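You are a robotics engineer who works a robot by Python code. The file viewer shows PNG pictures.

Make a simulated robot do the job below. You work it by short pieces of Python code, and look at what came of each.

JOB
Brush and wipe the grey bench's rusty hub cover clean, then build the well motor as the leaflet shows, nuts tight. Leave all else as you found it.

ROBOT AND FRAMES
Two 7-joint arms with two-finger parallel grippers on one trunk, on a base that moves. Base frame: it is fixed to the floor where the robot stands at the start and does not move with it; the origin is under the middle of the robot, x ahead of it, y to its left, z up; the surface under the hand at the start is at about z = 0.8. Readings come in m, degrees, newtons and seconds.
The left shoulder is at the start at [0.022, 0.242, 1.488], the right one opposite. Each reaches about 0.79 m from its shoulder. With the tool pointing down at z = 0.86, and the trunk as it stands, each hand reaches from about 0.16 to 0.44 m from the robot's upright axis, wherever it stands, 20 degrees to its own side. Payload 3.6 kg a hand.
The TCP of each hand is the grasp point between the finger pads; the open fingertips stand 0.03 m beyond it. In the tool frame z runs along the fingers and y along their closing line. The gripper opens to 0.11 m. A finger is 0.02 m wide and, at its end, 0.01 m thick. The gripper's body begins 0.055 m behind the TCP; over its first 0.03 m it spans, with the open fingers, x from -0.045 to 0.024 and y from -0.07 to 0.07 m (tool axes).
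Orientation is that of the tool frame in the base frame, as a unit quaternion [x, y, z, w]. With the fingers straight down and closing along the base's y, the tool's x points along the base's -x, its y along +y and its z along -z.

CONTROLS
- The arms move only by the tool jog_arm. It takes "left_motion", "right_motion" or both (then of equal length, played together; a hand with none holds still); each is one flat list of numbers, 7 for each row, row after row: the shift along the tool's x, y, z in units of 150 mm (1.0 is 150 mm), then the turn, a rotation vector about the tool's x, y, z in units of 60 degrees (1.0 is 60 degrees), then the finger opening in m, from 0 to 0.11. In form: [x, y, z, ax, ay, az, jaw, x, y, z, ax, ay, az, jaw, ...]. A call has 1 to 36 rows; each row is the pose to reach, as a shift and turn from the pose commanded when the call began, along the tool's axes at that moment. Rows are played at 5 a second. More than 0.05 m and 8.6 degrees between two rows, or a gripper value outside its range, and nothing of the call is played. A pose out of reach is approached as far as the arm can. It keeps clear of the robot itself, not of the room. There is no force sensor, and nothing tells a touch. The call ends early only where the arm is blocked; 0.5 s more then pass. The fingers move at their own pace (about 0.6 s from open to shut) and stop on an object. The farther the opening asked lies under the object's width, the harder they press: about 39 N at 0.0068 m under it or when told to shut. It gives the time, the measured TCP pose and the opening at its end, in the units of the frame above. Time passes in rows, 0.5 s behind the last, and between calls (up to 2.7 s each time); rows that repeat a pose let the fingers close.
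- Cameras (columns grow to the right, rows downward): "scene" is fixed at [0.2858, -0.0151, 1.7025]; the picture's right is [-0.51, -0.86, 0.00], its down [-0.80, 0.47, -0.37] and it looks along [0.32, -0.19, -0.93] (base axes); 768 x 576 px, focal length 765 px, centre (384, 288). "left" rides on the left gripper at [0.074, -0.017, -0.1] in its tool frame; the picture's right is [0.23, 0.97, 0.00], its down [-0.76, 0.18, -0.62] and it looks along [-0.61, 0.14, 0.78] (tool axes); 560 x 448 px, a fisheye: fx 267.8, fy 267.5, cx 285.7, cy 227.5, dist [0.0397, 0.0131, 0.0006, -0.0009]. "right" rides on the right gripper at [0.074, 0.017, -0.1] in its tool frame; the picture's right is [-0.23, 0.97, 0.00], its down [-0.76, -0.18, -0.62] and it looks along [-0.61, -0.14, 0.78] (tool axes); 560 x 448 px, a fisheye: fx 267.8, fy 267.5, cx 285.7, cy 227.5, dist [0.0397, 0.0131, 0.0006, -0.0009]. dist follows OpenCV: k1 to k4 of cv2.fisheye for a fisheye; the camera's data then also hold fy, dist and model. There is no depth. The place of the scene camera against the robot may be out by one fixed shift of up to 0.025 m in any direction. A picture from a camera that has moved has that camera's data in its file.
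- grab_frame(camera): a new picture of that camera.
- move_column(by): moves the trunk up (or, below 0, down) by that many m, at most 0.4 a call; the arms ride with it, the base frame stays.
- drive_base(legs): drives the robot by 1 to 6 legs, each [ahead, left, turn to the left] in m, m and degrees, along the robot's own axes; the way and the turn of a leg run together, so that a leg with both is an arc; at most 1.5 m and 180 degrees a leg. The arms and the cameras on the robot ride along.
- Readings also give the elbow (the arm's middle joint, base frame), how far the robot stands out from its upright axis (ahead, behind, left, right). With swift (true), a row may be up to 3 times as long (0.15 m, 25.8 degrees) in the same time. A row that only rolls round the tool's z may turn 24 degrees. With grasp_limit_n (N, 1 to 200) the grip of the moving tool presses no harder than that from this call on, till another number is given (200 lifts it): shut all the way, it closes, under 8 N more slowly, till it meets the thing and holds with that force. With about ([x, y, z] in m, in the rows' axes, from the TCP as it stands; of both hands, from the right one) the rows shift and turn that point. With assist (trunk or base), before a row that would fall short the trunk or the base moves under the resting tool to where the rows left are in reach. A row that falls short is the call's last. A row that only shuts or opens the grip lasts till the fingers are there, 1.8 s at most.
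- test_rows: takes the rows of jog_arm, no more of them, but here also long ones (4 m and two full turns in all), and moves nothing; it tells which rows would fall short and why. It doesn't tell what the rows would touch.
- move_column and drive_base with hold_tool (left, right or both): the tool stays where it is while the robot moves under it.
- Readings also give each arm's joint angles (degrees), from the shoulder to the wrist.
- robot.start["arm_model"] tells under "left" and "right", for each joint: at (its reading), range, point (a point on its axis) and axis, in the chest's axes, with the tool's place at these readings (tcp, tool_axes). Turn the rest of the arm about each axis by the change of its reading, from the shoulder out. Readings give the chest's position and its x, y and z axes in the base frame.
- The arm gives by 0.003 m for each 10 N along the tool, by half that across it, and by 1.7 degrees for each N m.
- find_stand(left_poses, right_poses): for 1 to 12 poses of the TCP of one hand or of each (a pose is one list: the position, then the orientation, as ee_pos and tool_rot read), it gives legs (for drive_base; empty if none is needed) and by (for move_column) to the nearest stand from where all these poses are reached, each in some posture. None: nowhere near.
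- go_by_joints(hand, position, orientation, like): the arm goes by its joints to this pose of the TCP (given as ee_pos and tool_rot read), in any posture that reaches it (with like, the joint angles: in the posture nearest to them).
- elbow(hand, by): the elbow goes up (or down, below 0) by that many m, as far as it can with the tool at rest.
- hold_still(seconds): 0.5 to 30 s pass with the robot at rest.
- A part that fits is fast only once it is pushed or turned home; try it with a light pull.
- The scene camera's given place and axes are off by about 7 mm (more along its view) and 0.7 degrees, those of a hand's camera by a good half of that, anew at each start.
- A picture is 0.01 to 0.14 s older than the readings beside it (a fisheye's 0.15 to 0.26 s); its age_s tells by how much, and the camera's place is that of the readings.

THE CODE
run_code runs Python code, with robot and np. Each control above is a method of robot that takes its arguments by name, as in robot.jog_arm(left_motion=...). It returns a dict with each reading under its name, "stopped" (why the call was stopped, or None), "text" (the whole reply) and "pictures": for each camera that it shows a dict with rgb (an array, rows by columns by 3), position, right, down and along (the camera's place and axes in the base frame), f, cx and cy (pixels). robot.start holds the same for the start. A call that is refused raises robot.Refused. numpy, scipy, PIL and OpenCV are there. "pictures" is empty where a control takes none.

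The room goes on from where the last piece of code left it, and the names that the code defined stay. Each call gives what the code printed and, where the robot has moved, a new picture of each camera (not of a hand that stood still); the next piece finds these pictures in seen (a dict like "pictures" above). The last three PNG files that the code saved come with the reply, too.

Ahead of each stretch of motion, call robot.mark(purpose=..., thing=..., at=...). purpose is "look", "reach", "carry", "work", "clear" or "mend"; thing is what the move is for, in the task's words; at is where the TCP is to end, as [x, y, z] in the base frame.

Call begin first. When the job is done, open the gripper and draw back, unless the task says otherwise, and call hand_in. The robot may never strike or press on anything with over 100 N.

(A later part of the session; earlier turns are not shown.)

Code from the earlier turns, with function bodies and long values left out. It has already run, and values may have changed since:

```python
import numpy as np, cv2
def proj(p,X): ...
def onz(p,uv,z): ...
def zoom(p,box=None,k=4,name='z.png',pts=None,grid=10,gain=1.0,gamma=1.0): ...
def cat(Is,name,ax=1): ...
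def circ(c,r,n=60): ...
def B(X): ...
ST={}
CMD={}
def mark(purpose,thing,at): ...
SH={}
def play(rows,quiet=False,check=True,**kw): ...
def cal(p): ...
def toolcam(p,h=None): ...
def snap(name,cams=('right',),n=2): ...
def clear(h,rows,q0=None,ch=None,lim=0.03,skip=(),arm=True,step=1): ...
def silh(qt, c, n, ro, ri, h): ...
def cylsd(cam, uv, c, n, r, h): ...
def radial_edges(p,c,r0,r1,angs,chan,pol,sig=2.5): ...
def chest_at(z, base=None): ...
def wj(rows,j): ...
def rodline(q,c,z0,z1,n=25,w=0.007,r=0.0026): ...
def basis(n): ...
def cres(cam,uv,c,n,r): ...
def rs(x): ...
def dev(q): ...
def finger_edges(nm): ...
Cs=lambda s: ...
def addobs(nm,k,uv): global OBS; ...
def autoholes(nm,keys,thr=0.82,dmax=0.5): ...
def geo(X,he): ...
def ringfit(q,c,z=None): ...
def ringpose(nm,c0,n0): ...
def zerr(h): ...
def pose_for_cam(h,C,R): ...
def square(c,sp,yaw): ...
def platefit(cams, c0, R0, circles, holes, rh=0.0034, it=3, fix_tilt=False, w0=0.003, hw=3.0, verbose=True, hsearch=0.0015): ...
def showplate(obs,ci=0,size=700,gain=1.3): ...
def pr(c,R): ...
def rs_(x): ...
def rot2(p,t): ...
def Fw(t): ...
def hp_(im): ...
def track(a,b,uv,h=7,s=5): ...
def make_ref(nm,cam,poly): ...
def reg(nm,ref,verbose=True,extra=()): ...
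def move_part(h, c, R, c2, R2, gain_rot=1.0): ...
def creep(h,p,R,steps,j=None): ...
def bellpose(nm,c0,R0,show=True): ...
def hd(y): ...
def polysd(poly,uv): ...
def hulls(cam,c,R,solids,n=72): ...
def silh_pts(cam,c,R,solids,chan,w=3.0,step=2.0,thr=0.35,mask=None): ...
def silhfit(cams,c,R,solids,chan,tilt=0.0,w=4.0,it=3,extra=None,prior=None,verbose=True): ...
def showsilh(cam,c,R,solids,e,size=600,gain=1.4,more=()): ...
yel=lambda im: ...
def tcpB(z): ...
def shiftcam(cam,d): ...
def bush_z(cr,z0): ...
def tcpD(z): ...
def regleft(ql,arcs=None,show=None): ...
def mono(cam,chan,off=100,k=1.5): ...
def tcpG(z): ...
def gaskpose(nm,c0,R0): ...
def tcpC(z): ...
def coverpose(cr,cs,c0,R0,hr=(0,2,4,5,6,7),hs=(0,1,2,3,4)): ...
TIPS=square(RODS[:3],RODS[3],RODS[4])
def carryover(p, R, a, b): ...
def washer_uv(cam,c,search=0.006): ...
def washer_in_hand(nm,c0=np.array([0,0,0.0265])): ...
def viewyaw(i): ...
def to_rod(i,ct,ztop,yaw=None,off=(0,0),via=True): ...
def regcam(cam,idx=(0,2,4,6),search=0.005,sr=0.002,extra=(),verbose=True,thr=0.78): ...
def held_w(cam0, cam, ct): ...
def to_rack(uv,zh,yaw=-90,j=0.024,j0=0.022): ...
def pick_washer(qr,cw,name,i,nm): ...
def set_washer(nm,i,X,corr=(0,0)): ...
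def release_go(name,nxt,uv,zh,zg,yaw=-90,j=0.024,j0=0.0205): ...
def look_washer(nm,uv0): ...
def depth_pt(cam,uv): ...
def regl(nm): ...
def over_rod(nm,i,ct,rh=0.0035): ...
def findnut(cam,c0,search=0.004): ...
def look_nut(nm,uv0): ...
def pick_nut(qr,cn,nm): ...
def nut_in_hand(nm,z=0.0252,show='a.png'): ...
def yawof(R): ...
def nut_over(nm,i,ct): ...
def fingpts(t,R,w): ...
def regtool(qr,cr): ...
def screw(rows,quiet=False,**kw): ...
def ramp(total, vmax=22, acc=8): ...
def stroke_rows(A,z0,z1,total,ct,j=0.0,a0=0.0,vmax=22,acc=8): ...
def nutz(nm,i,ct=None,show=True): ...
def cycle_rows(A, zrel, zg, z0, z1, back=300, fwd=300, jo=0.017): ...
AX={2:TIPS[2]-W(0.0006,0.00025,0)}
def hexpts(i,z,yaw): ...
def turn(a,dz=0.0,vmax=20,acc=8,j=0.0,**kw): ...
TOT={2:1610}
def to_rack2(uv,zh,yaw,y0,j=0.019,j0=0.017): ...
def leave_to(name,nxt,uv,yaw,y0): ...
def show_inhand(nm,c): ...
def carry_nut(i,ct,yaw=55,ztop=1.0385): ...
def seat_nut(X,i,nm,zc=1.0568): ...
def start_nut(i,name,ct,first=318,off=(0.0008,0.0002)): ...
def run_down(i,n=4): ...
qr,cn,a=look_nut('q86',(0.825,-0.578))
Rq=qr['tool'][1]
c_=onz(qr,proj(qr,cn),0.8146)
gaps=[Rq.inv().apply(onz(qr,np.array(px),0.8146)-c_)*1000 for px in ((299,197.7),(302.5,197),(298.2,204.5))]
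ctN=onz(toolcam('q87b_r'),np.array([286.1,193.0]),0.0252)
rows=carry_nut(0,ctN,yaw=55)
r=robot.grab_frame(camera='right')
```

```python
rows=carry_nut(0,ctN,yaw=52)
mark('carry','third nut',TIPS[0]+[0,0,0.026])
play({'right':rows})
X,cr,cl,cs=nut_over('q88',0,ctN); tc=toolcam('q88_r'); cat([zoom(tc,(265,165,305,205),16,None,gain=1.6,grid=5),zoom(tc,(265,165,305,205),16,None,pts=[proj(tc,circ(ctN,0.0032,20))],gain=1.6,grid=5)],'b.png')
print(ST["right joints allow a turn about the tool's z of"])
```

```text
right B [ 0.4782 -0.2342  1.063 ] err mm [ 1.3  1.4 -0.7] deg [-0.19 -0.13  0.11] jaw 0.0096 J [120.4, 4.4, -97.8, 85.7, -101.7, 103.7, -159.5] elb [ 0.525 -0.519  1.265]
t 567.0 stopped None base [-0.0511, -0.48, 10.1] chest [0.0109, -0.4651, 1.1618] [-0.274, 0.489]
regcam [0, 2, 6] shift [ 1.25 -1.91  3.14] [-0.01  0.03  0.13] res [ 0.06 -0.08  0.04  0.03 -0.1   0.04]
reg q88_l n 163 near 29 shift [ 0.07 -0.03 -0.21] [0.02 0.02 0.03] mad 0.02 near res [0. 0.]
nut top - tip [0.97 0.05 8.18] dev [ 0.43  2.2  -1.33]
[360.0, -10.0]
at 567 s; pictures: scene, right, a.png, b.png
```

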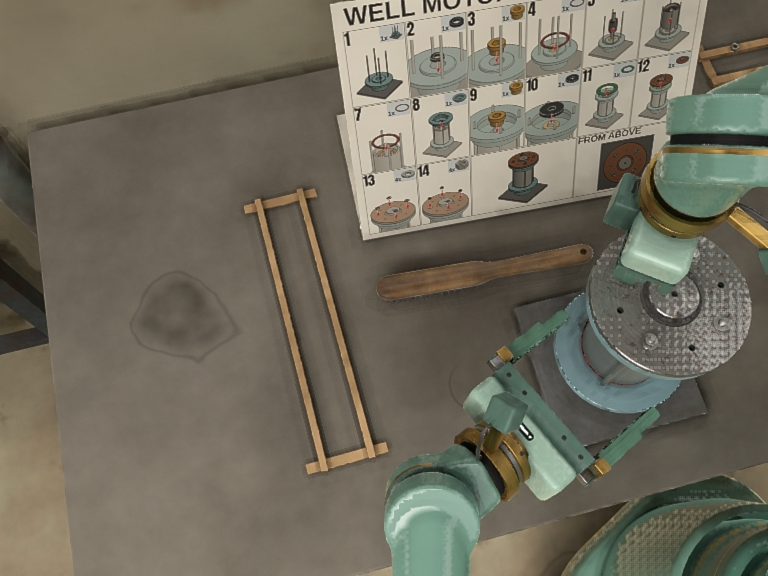

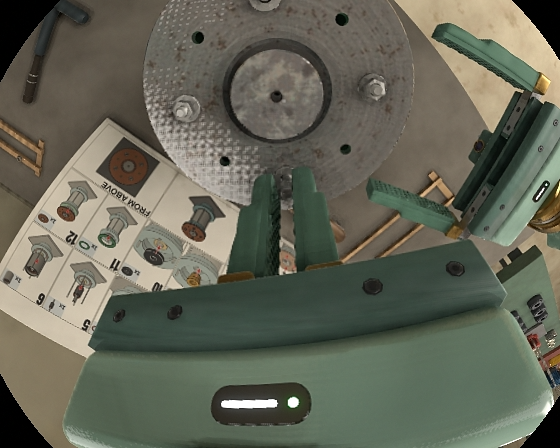

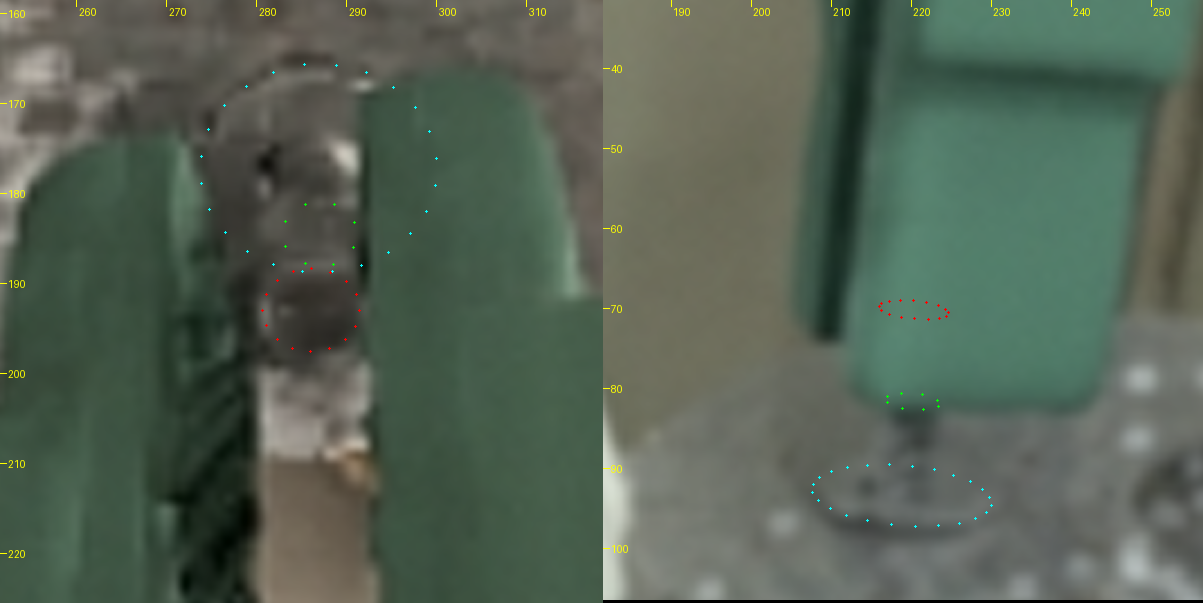

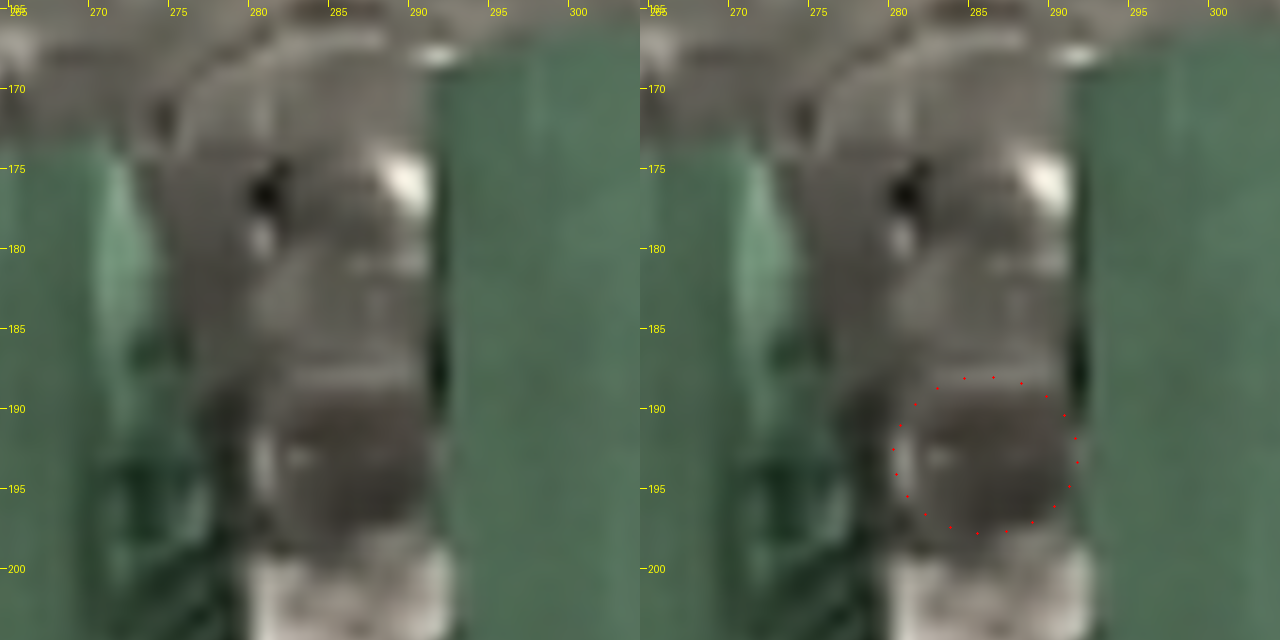

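```python
X,cr,cl,cs=seat_nut(X,0,'q89'); t,Rr=regtool(cal('q89_r'),cr); print('tcp-cmd',B(t-CMD['right'][0])*1000)
```

```text
right B [ 0.4769 -0.2345  1.0583] err mm [0.8 1.  1.5] deg [ 0.03 -0.25  0.  ] jaw 0.0096 J [119.8, 4.5, -98.0, 86.3, -102.1, 103.0, -158.6] elb [ 0.524 -0.521  1.262]
t 568.3 stopped None base [-0.0511, -0.48, 10.1] chest [0.0108, -0.4652, 1.1619] [-0.274, 0.489]
regcam [0, 2, 6] shift [ 1.34 -0.3   1.43] [0.01 0.07 0.16] res [ 0.13 -0.26  0.04  0.08 -0.19  0.05]
reg q89_l n 162 near 29 shift [ 0.17  0.   -0.2 ] [0.02 0.03 0.04] mad 0.03 near res [-0.05  0.03]
nut top - tip [ 0.3  -0.12  1.35] dev [0.51 0.37 0.48]
tcp-cmd [1.5982 0.2217 1.831 ]
at 568 s; pictures: scene, right, a.png
```

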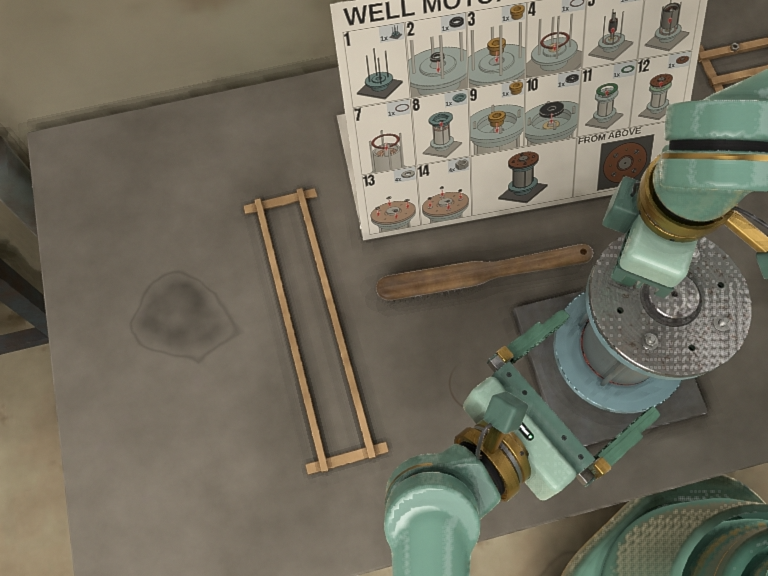

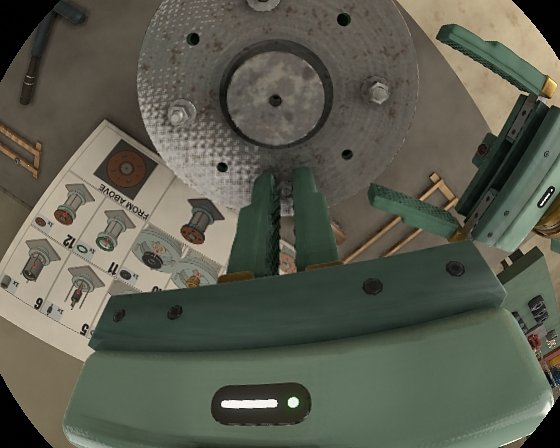

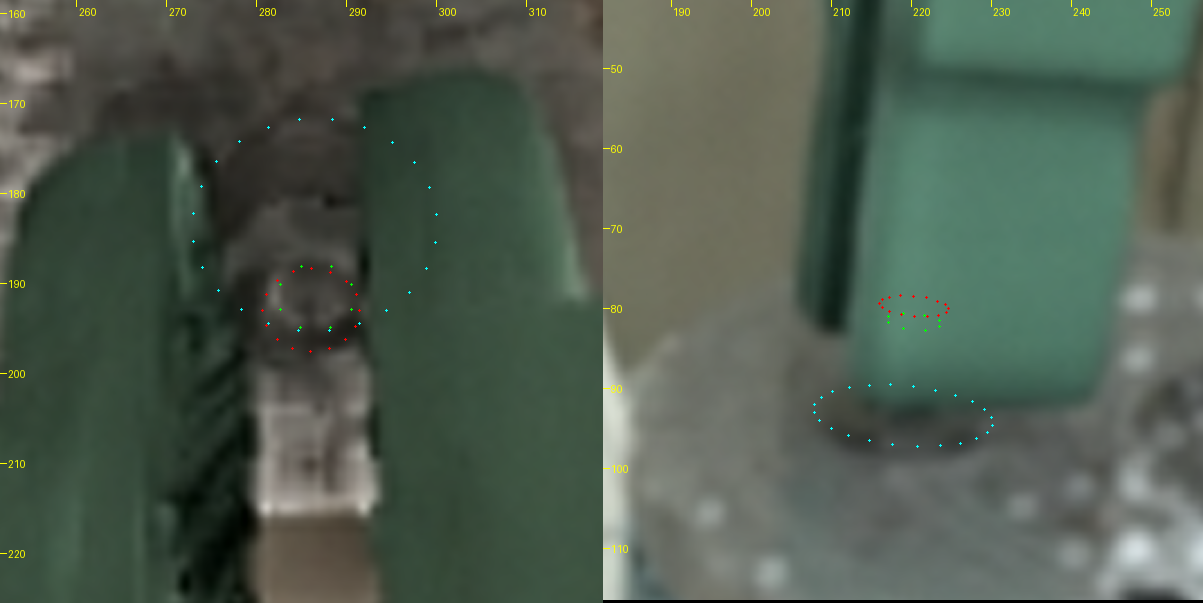

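```python
start_nut(0,'third nut',ctN,first=318,off=(0.001,0.0002))
t,Rr,cr,cl=nutz('q90',0)
zoom(cl,(200,65,240,105),18,'b.png',pts=[proj(cl,hexpts(0,1.0331-0.0017,-266)),proj(cl,circ(TIPS[0],0.002,8))],gain=1.8,grid=5)
```

```text
right B [ 0.478  -0.2365  1.0563] err mm [ 0.3 -0.8  0.7] deg [ 0.22 -0.29 -0.25] jaw 0.0096 J [100.6, 3.5, -74.3, 86.4, -140.2, 133.9, 145.4] elb [ 0.539 -0.507  1.17 ]
t 572.5 stopped None base [-0.0511, -0.48, 10.1] chest [0.0111, -0.466, 1.1608] [-0.274, 0.489]
right B [ 0.4781 -0.2329  1.0546] err mm [ 0.7  1.  -0.1] deg [-0.2  -0.28 -0.34] jaw 0.0094 J [101.1, 3.1, -75.4, 85.6, -138.9, 132.8, 146.0] elb [ 0.536 -0.505  1.174]
t 579.8 stopped None base [-0.0511, -0.48, 10.1] chest [0.0107, -0.4664, 1.1612] [-0.274, 0.489]
q90 tcp-tip [ 0.21 -0.08 23.96] tcp-cmd [1.21 0.12 1.34] tips z 1.026
at 580 s; pictures: scene, right, a.png, b.png
```

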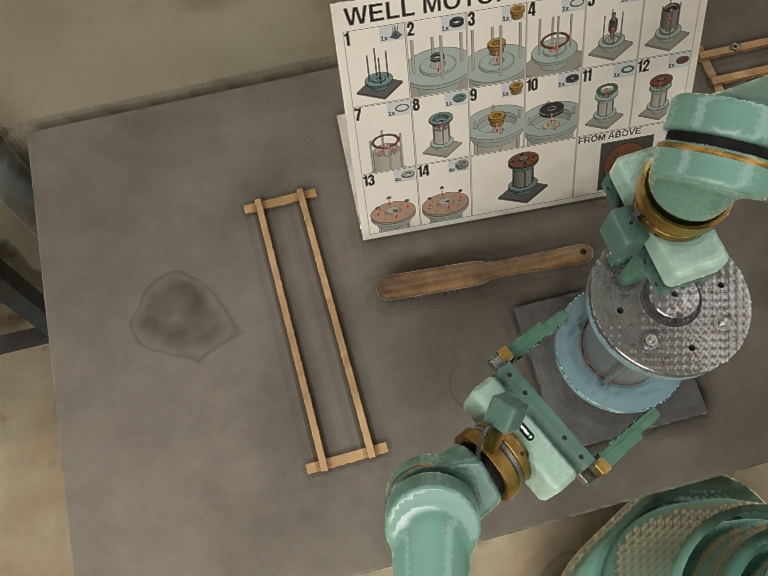

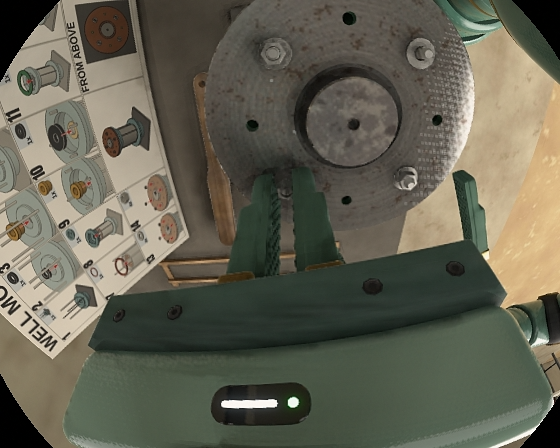

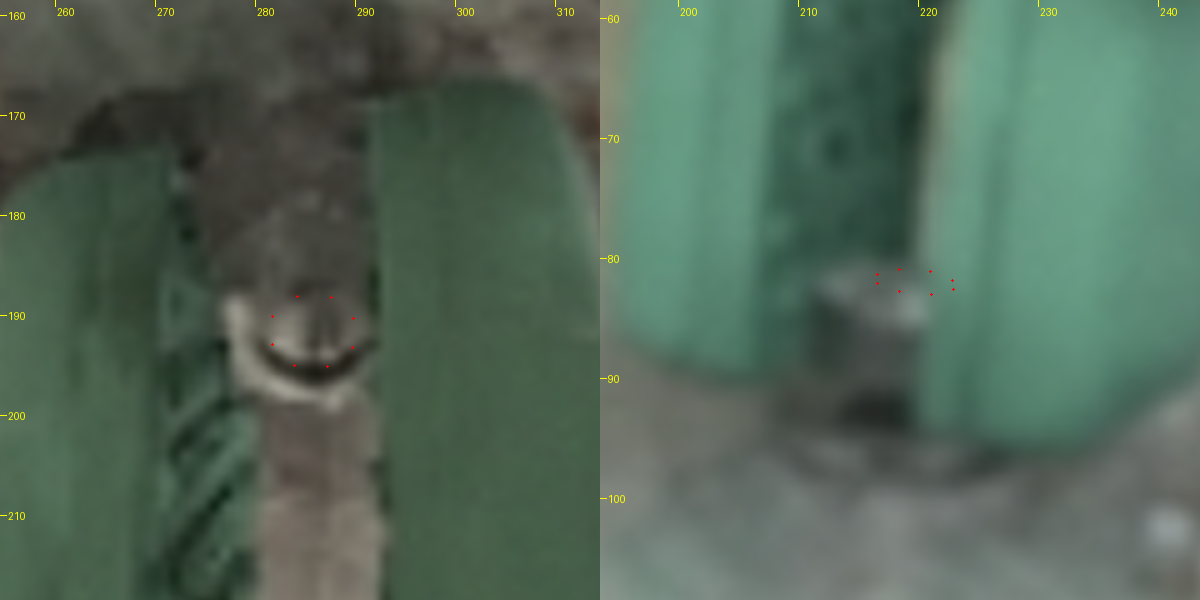

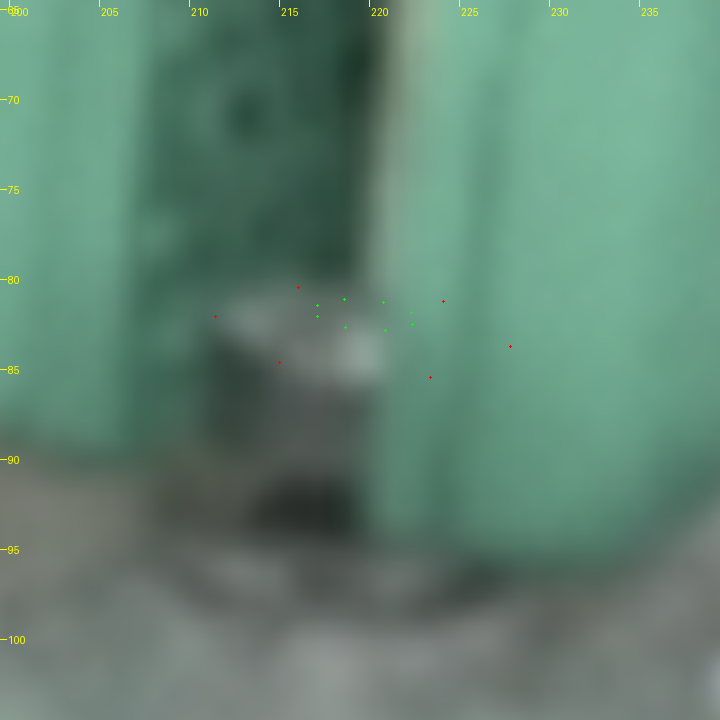

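```python
run_down(0)
t,Rr,cr,cl=nutz('q91',0)
zoom(cl,(200,65,240,105),18,'b.png',pts=[proj(cl,hexpts(0,1.0279,-266)),proj(cl,circ(TIPS[0],0.002,8))],gain=1.8,grid=5)
```

```text
right B [ 0.4786 -0.2341  1.0548] err mm [ 1.1 -0.1  0.3] deg [-0.22  0.29  0.07] jaw 0.0094 J [101.8, 3.4, -76.1, 85.6, -136.8, 131.3, 146.7] elb [ 0.539 -0.508  1.175]
t 587.3 stopped None base [-0.0511, -0.48, 10.1] chest [0.0122, -0.4649, 1.1607] [-0.274, 0.489]
right B [ 0.4784 -0.2339  1.0544] err mm [1.  0.  0.1] deg [-0.13 -0.19 -0.34] jaw 0.0094 J [102.7, 3.6, -77.3, 85.9, -135.0, 129.5, 148.4] elb [ 0.538 -0.507  1.177]
t 594.9 stopped None base [-0.0511, -0.48, 10.1] chest [0.0121, -0.4649, 1.1606] [-0.274, 0.489]
right B [ 0.4784 -0.2343  1.0544] err mm [ 1.  -0.4  0.3] deg [-0.29 -0.22 -0.34] jaw 0.0094 J [103.1, 3.6, -77.6, 85.7, -134.6, 129.5, 148.4] elb [ 0.539 -0.51   1.179]
t 602.1 stopped None base [-0.0511, -0.4801, 10.1] chest [0.0119, -0.4664, 1.1592] [-0.274, 0.489]
right B [ 0.4786 -0.2341  1.0537] err mm [ 1.1 -0.1 -0.3] deg [ 0.07  0.09 -0.09] jaw 0.0095 J [102.7, 3.8, -77.6, 85.9, -134.2, 128.7, 148.6] elb [ 0.537 -0.508  1.178]
t 609.5 stopped None base [-0.0511, -0.48, 10.1] chest [0.0118, -0.4651, 1.1614] [-0.274, 0.489]
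{2: 1932, 1: 1818, 0: 1818}
q91 tcp-tip [ 0.42  0.31 21.59] tcp-cmd [ 1.42  0.51 -0.32] tips z 1.0237
at 609 s; pictures: scene, a.png, b.png
```

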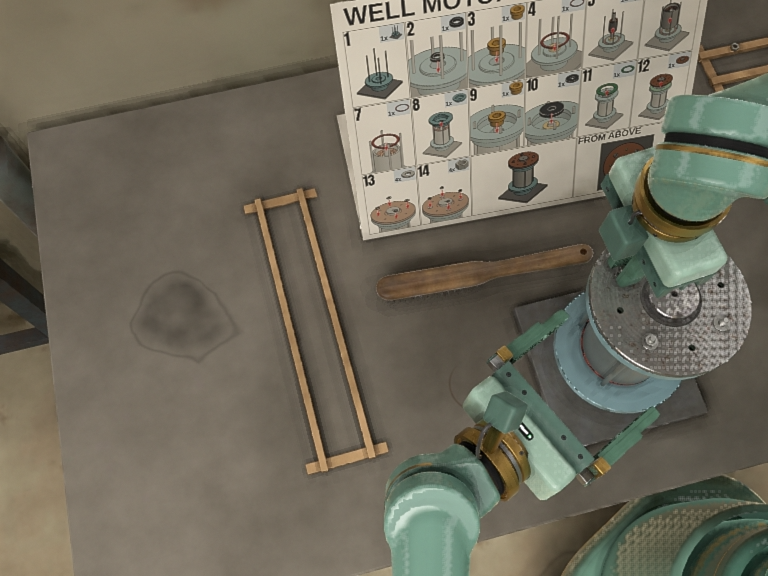

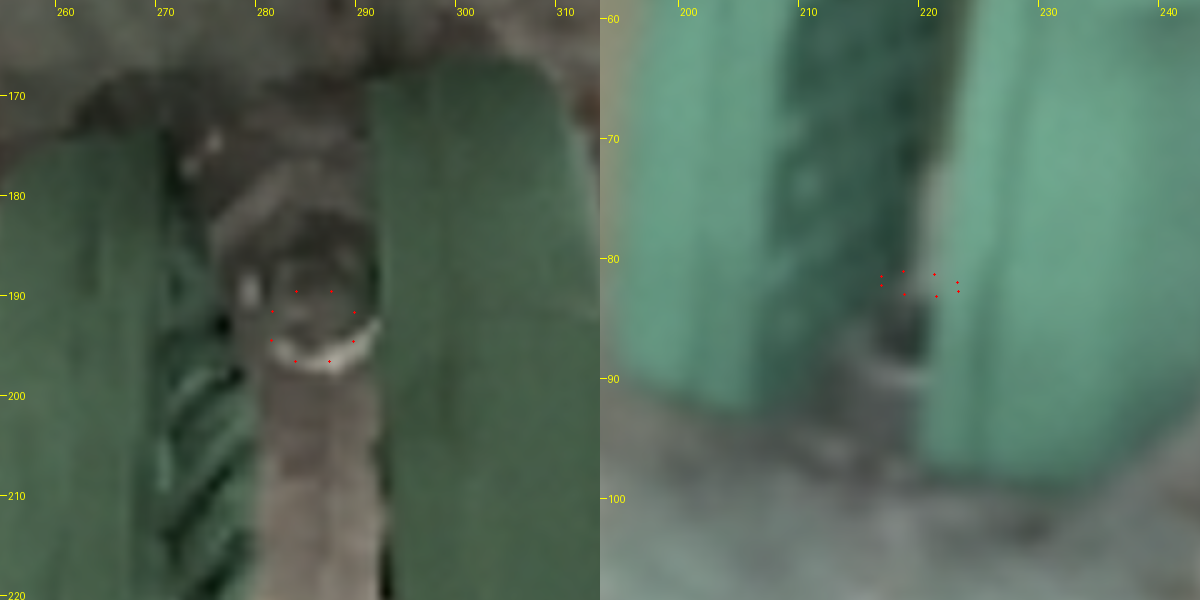

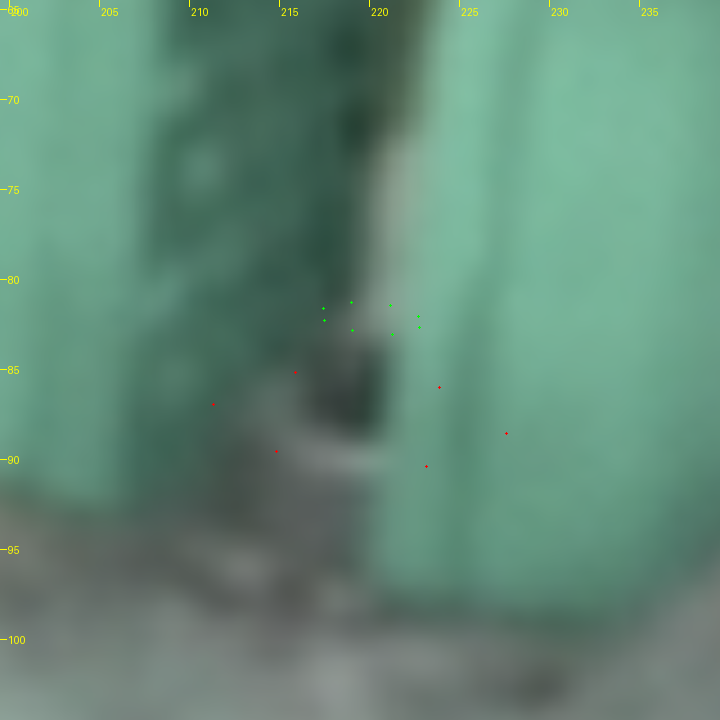

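```python
print(ST["right joints allow a turn about the tool's z of"])
turn(22,0,vmax=10,acc=6); TOT[0]+=22; Y=-288
if ST['right_gripper_width']<0.0098:
    rows=cycle_rows(AX[0],None,1.0543,1.0543,1.0542,back=120,fwd=85); screw(rows,swift=True); TOT[0]+=85; Y+=35
print(TOT,Y,yawof(CMD['right'][1]))
t,Rr,cr,cl=nutz('q92',0)
```

```text
[40.0, -330.0]
right B [ 0.4784 -0.2342  1.0538] err mm [ 1.  -0.3 -0.2] deg [ 0.    0.   -0.21] jaw 0.0101 J [100.9, 3.2, -75.4, 85.9, -138.7, 132.3, 168.3] elb [ 0.536 -0.508  1.171]
t 610.5 stopped None base [-0.0511, -0.48, 10.1] chest [0.0117, -0.4654, 1.1613] [-0.274, 0.489]
{2: 1932, 1: 1818, 0: 1840} -288 71.99999999999989
q92 tcp-tip [ 0.37 -0.25 22.09] tcp-cmd [ 1.37 -0.05  0.17] tips z 1.0242
at 611 s; pictures: scene, right, a.png
```

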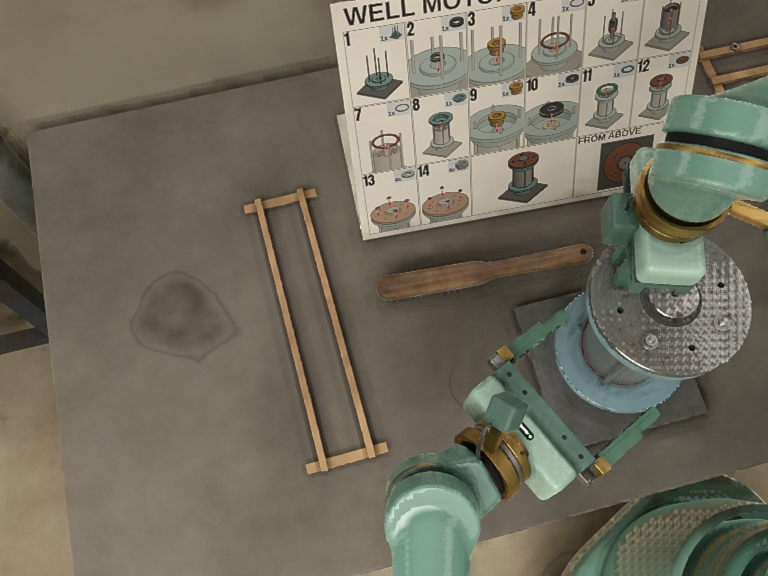

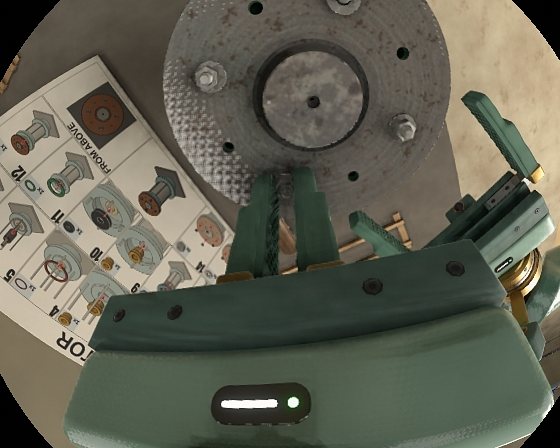

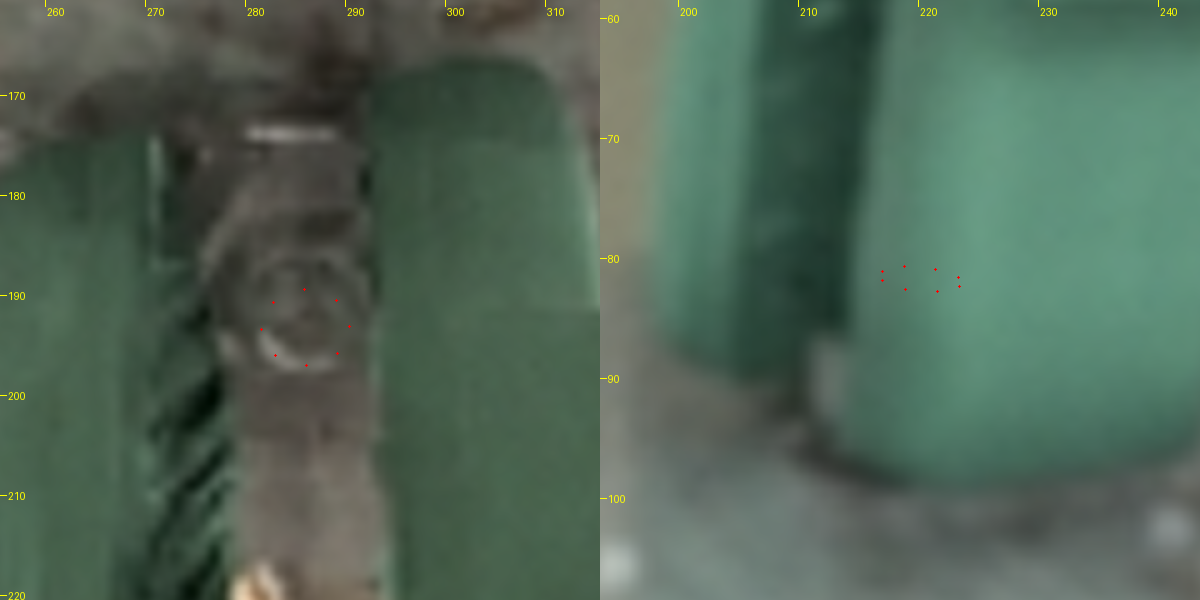

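```python
rows=to_rack2((0.8255,-0.598),0.849,-129,-288); print(len(rows)); clear('right',rows[4:],lim=0.035)
leave_to('third nut','fourth nut',(0.8255,-0.598),-129,-288)
qr,cn,a=look_nut('q93',(0.8255,-0.598))
```

```text
27
rows 23 ikerr 0.0001 q [  91.   41. -101.   44. -108.   88.  -48.] elbow [ 0.57 -0.71  1.12] [(19.0, 'fing', 'table', 21), (25.1, 'fing', 'shaft', 0), (26.7, 'fing', 'rod1', 0), (34.4, 'fing', 'stator', 0)]
right B [ 0.8252 -0.5992  0.8498] err mm [-0.3 -1.2  0.8] deg [-0.25  0.38 -0.09] jaw 0.0191 J [91.5, 41.3, -99.7, 44.7, -110.0, 89.5, -48.1] elb [ 0.569 -0.707  1.114]
t 616.9 stopped None base [-0.0511, -0.48, 10.1] chest [0.0114, -0.465, 1.1579] [-0.274, 0.489]
[-1.1029 -0.7422 -0.2803]
[ 0.827  -0.5989  0.814 ] flat normal 22 0.88 0.86 hole c [ 827.1  -598.91  814.  ] r 3.26 n 60/60 rms 0.09
at 617 s; pictures: scene, right, a.png
```

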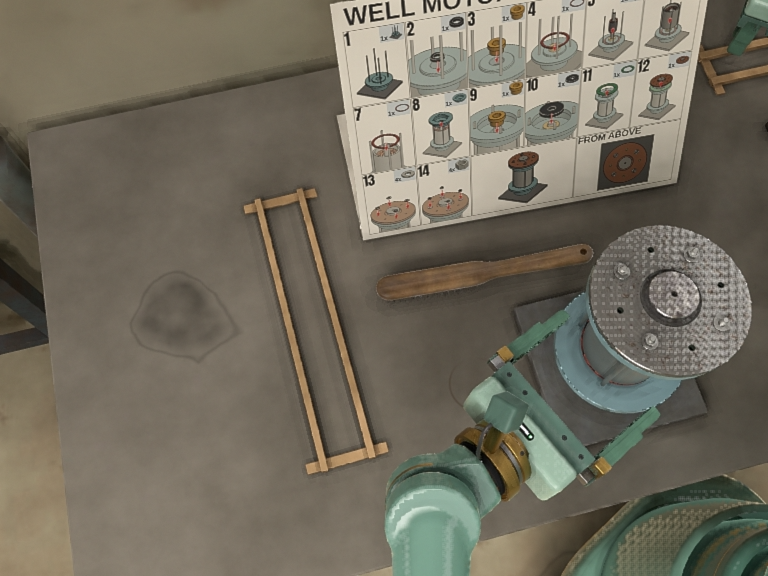

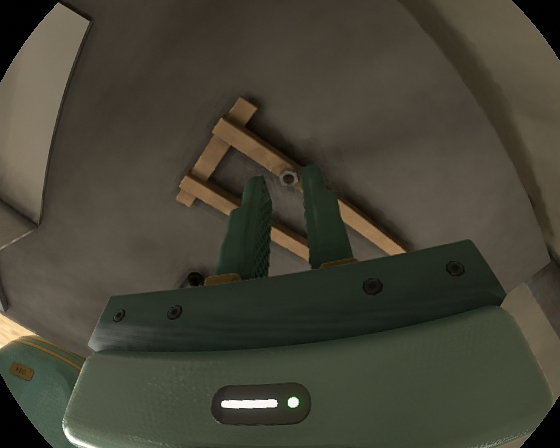

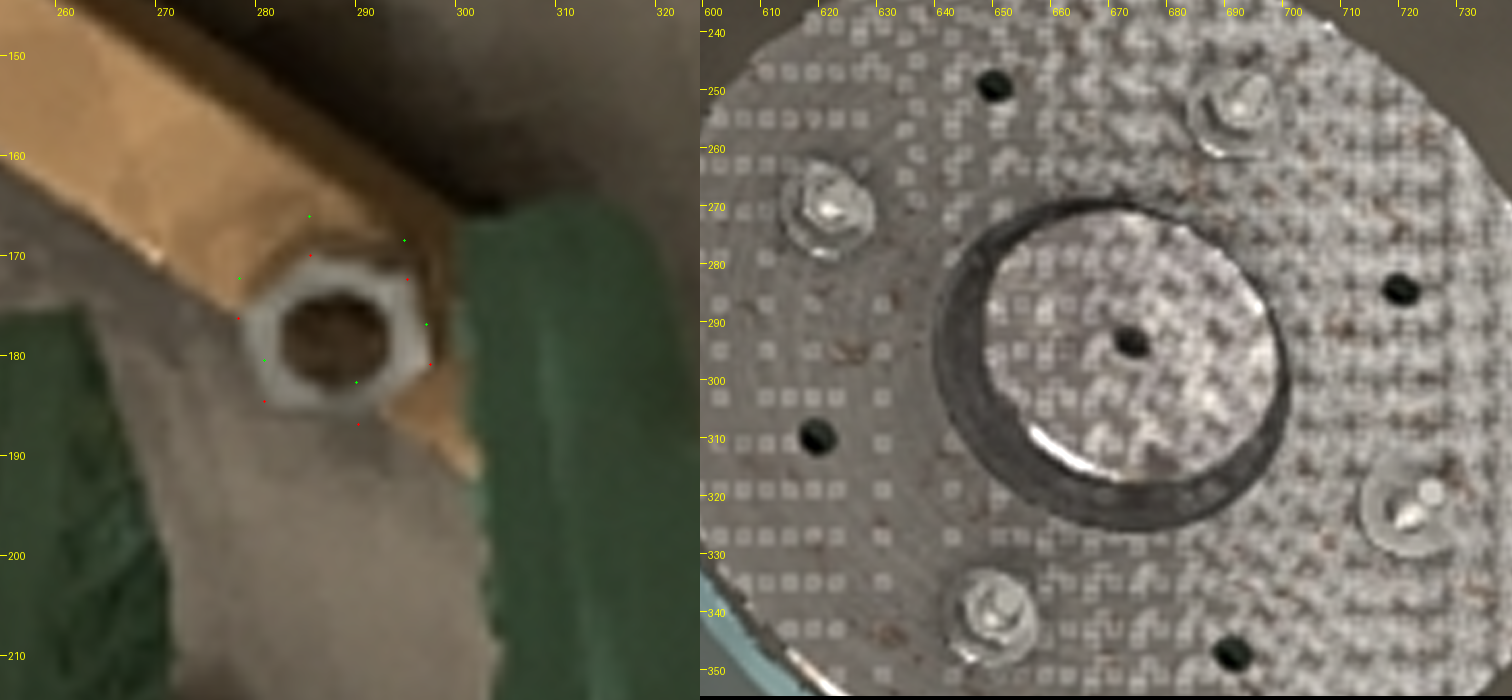

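```python
pc,R=pick_nut(qr,cn,'q94'); show_inhand('q94_r',np.array([-0.001,0.0002,0.0252]))
rows=carry_nut(3,np.array([-0.001,0.0002,0.0252]),yaw=49); print(len(rows)); q=clear('right',wj(rows[2:],0.012),lim=0.035)
```

```text
right B [ 0.8287 -0.5991  0.8393] err mm [ 0.3 -1.1 -0.2] deg [-0.32  0.06 -0.2 ] jaw 0.0094 J [90.2, 39.7, -99.3, 41.7, -109.5, 88.4, -49.1] elb [ 0.568 -0.701  1.11 ]
t 619.0 stopped None base [-0.0511, -0.48, 10.1] chest [0.0114, -0.4651, 1.1579] [-0.274, 0.489]
[ 0.2308 -1.5607  0.6094]
30
rows 28 ikerr 0.0001 q [ 122.   13.  -93.  111. -100.  102. -138.] elbow [ 0.54 -0.56  1.27] [(3.8, 'fing', 'rod3', 26), (11.7, 'fing', 'stator', 26), (14.4, 'fing', 'shaft', 26), (34.7, 'fing', 'table', 0)]
at 619 s; pictures: scene, right, a.png
```

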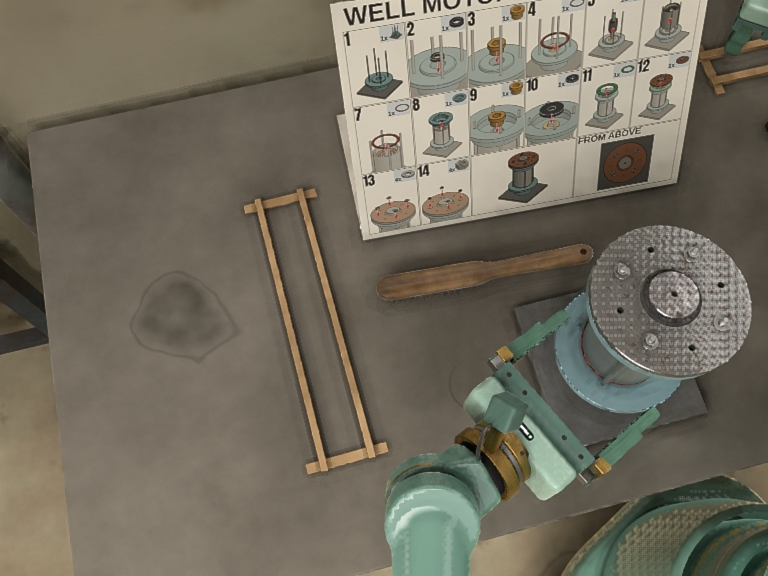

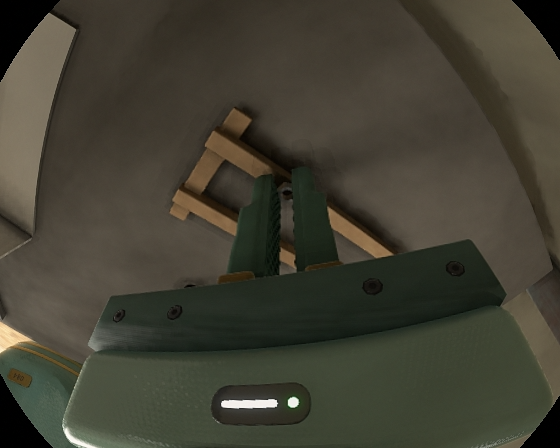

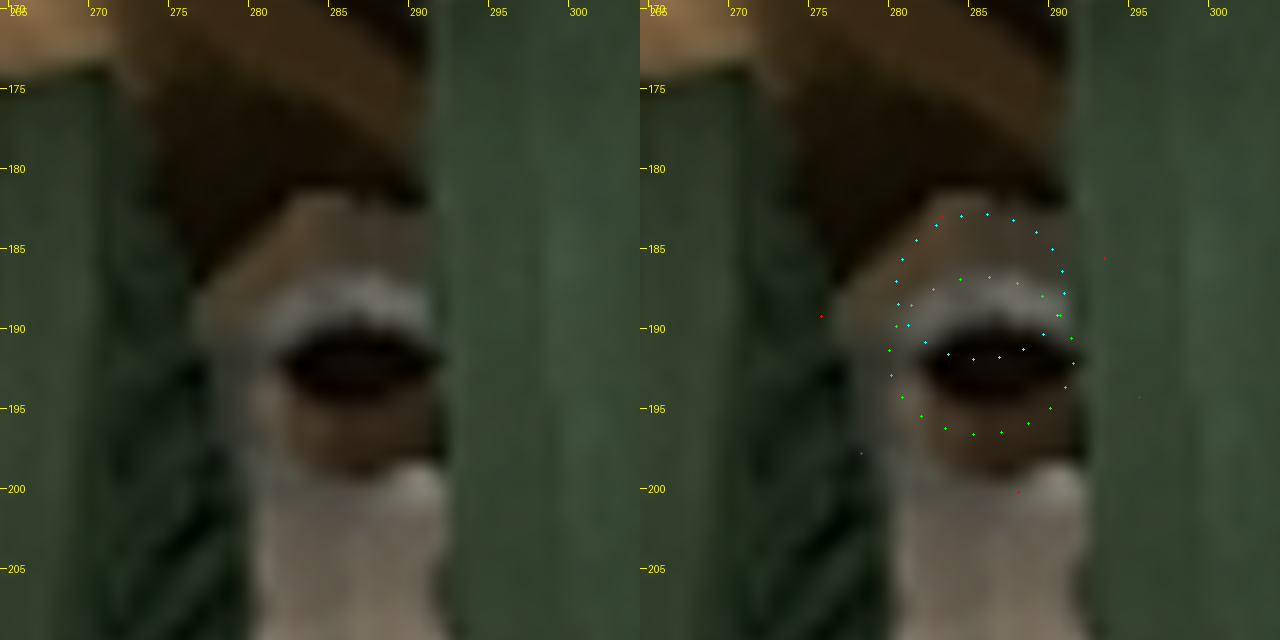

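```python
ctN=onz(toolcam('q94_r'),np.array([286.8,194.6]),0.0252); print(ctN*1000)
def as_screw(rows):
    y=np.degrees(np.unwrap(np.radians([yawof(CMD['right'][1])]+[yawof(r[1]) for r in rows]))); return [(r[0],y[0]-y[k+1],r[2]) for k,r in enumerate(rows)]
def test_screw(rows):
    p0,R0=CMD['right']; flat=[]
    for p_,a,j in rows: flat+=[float(x) for x in R0.inv().apply(np.asarray(p_)-p0)/0.15]+[0.0,0.0,float(a)/60,float(j)]
    return robot.test_rows(right_motion=flat)['text']
rows=carry_nut(3,ctN,yaw=62); print(len(rows)); q=clear('right',wj(rows[2:],0.012),lim=0.03); sr=as_screw(rows); tx=test_screw(sr); print(tx)
assert 'short' not in tx and len(sr)<=36
mark('carry','fourth nut',TIPS[3]+[0,0,0.026]); screw(sr)
X,cr,cl,cs=nut_over('q95',3,ctN); tc=toolcam('q95_r'); cat([zoom(tc,(265,165,305,205),16,None,gain=1.6,grid=5),zoom(tc,(265,165,305,205),16,None,pts=[proj(tc,circ(ctN,0.0032,20))],gain=1.6,grid=5)],'b.png')
```

```text
[-2.8991  0.3143 25.2   ]
32
rows 30 ikerr 0.0001 q [ 123.   13.  -93.  112. -100.  101. -150.] elbow [ 0.54 -0.56  1.27] [(3.8, 'fing', 'rod3', 28), (11.7, 'fing', 'stator', 28), (14.1, 'fing', 'shaft', 28)]
every row is in reach
right B [ 0.4047 -0.308   1.064 ] err mm [-0.4  0.7  0.3] deg [-0.07  0.09  0.05] jaw 0.0095 J [122.8, 12.8, -93.6, 111.7, -99.7, 100.6, -150.2] elb [ 0.538 -0.562  1.275]
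t 625.5 stopped None base [-0.0511, -0.48, 10.1] chest [0.0114, -0.4653, 1.1615] [-0.274, 0.489]
regcam [4, 6] shift [ 0.99 -1.22  1.61] [-0.03 -0.02  0.03] res [ 0.01 -0.04 -0.01  0.04]
reg q95_l n 163 near 29 shift [ 0.12 -0.1  -0.16] [0.02 0.02 0.02] mad 0.03 near res [-0.02 -0.02]
nut top - tip [ 0.64 -0.33  7.78] dev [ 0.21  1.23 -0.25]
at 626 s; pictures: scene, right, a.png, b.png
```

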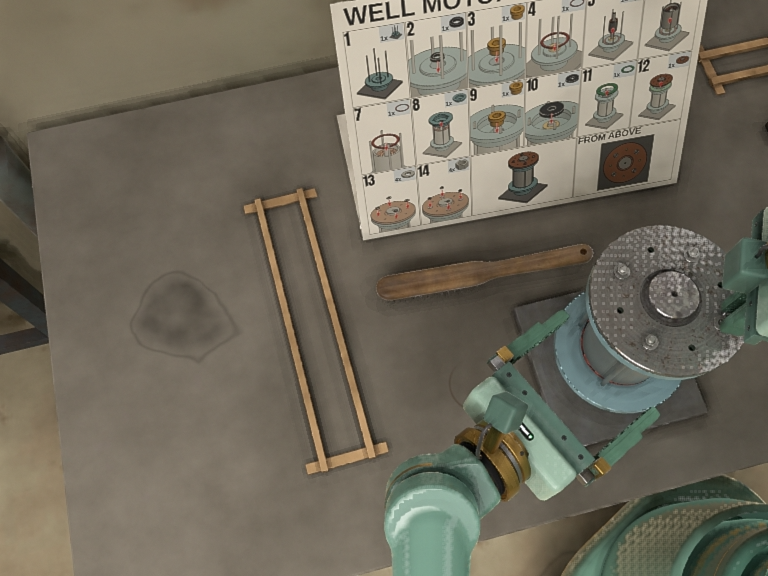

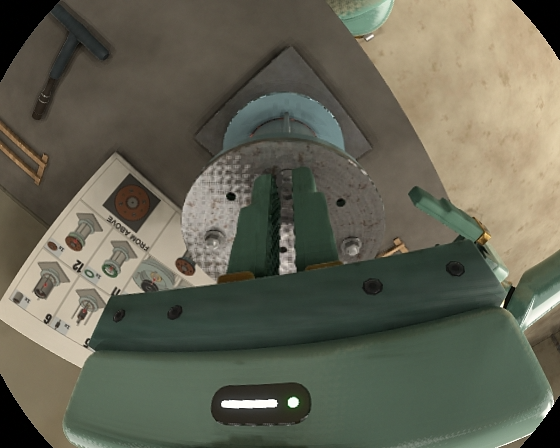

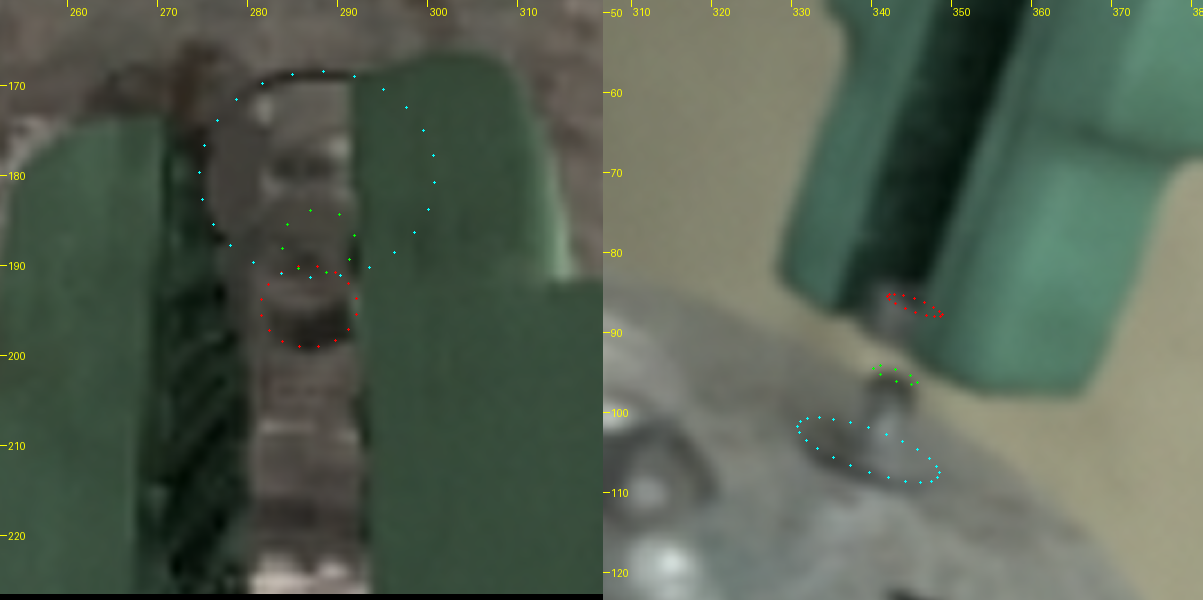

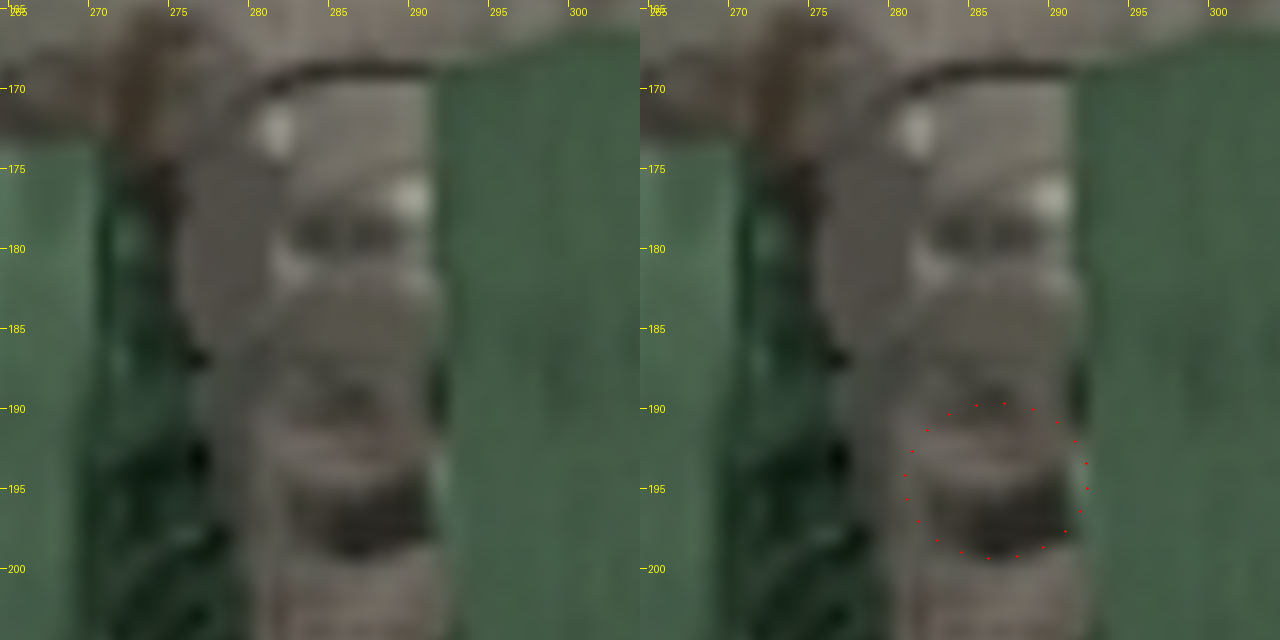

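```python
X,cr,cl,cs=seat_nut(X,3,'q96'); t,Rr=regtool(cal('q96_r'),cr); print('tcp-cmd',B(t-CMD['right'][0])*1000)
```

```text
right B [ 0.4039 -0.3073  1.0571] err mm [-0.6  1.2  0.3] deg [-0.02 -0.16  0.05] jaw 0.0095 J [122.1, 12.6, -94.0, 112.0, -100.3, 100.0, -149.4] elb [ 0.539 -0.562  1.273]
t 626.8 stopped None base [-0.0511, -0.48, 10.1] chest [0.0114, -0.4655, 1.1615] [-0.274, 0.489]
regcam [4, 6] shift [ 0.29  0.27 -0.16] [-0.04 -0.03  0.09] res [ 0.   -0.08 -0.    0.08]
reg q96_l n 163 near 30 shift [ 0.18 -0.08 -0.23] [0.02 0.03 0.03] mad 0.03 near res [-0.01  0.02]
nut top - tip [0.15 0.08 1.09] dev [ 0.9  -0.11  1.74]
tcp-cmd [1.1697 0.174  1.5783]
at 627 s; pictures: scene, right, a.png
```

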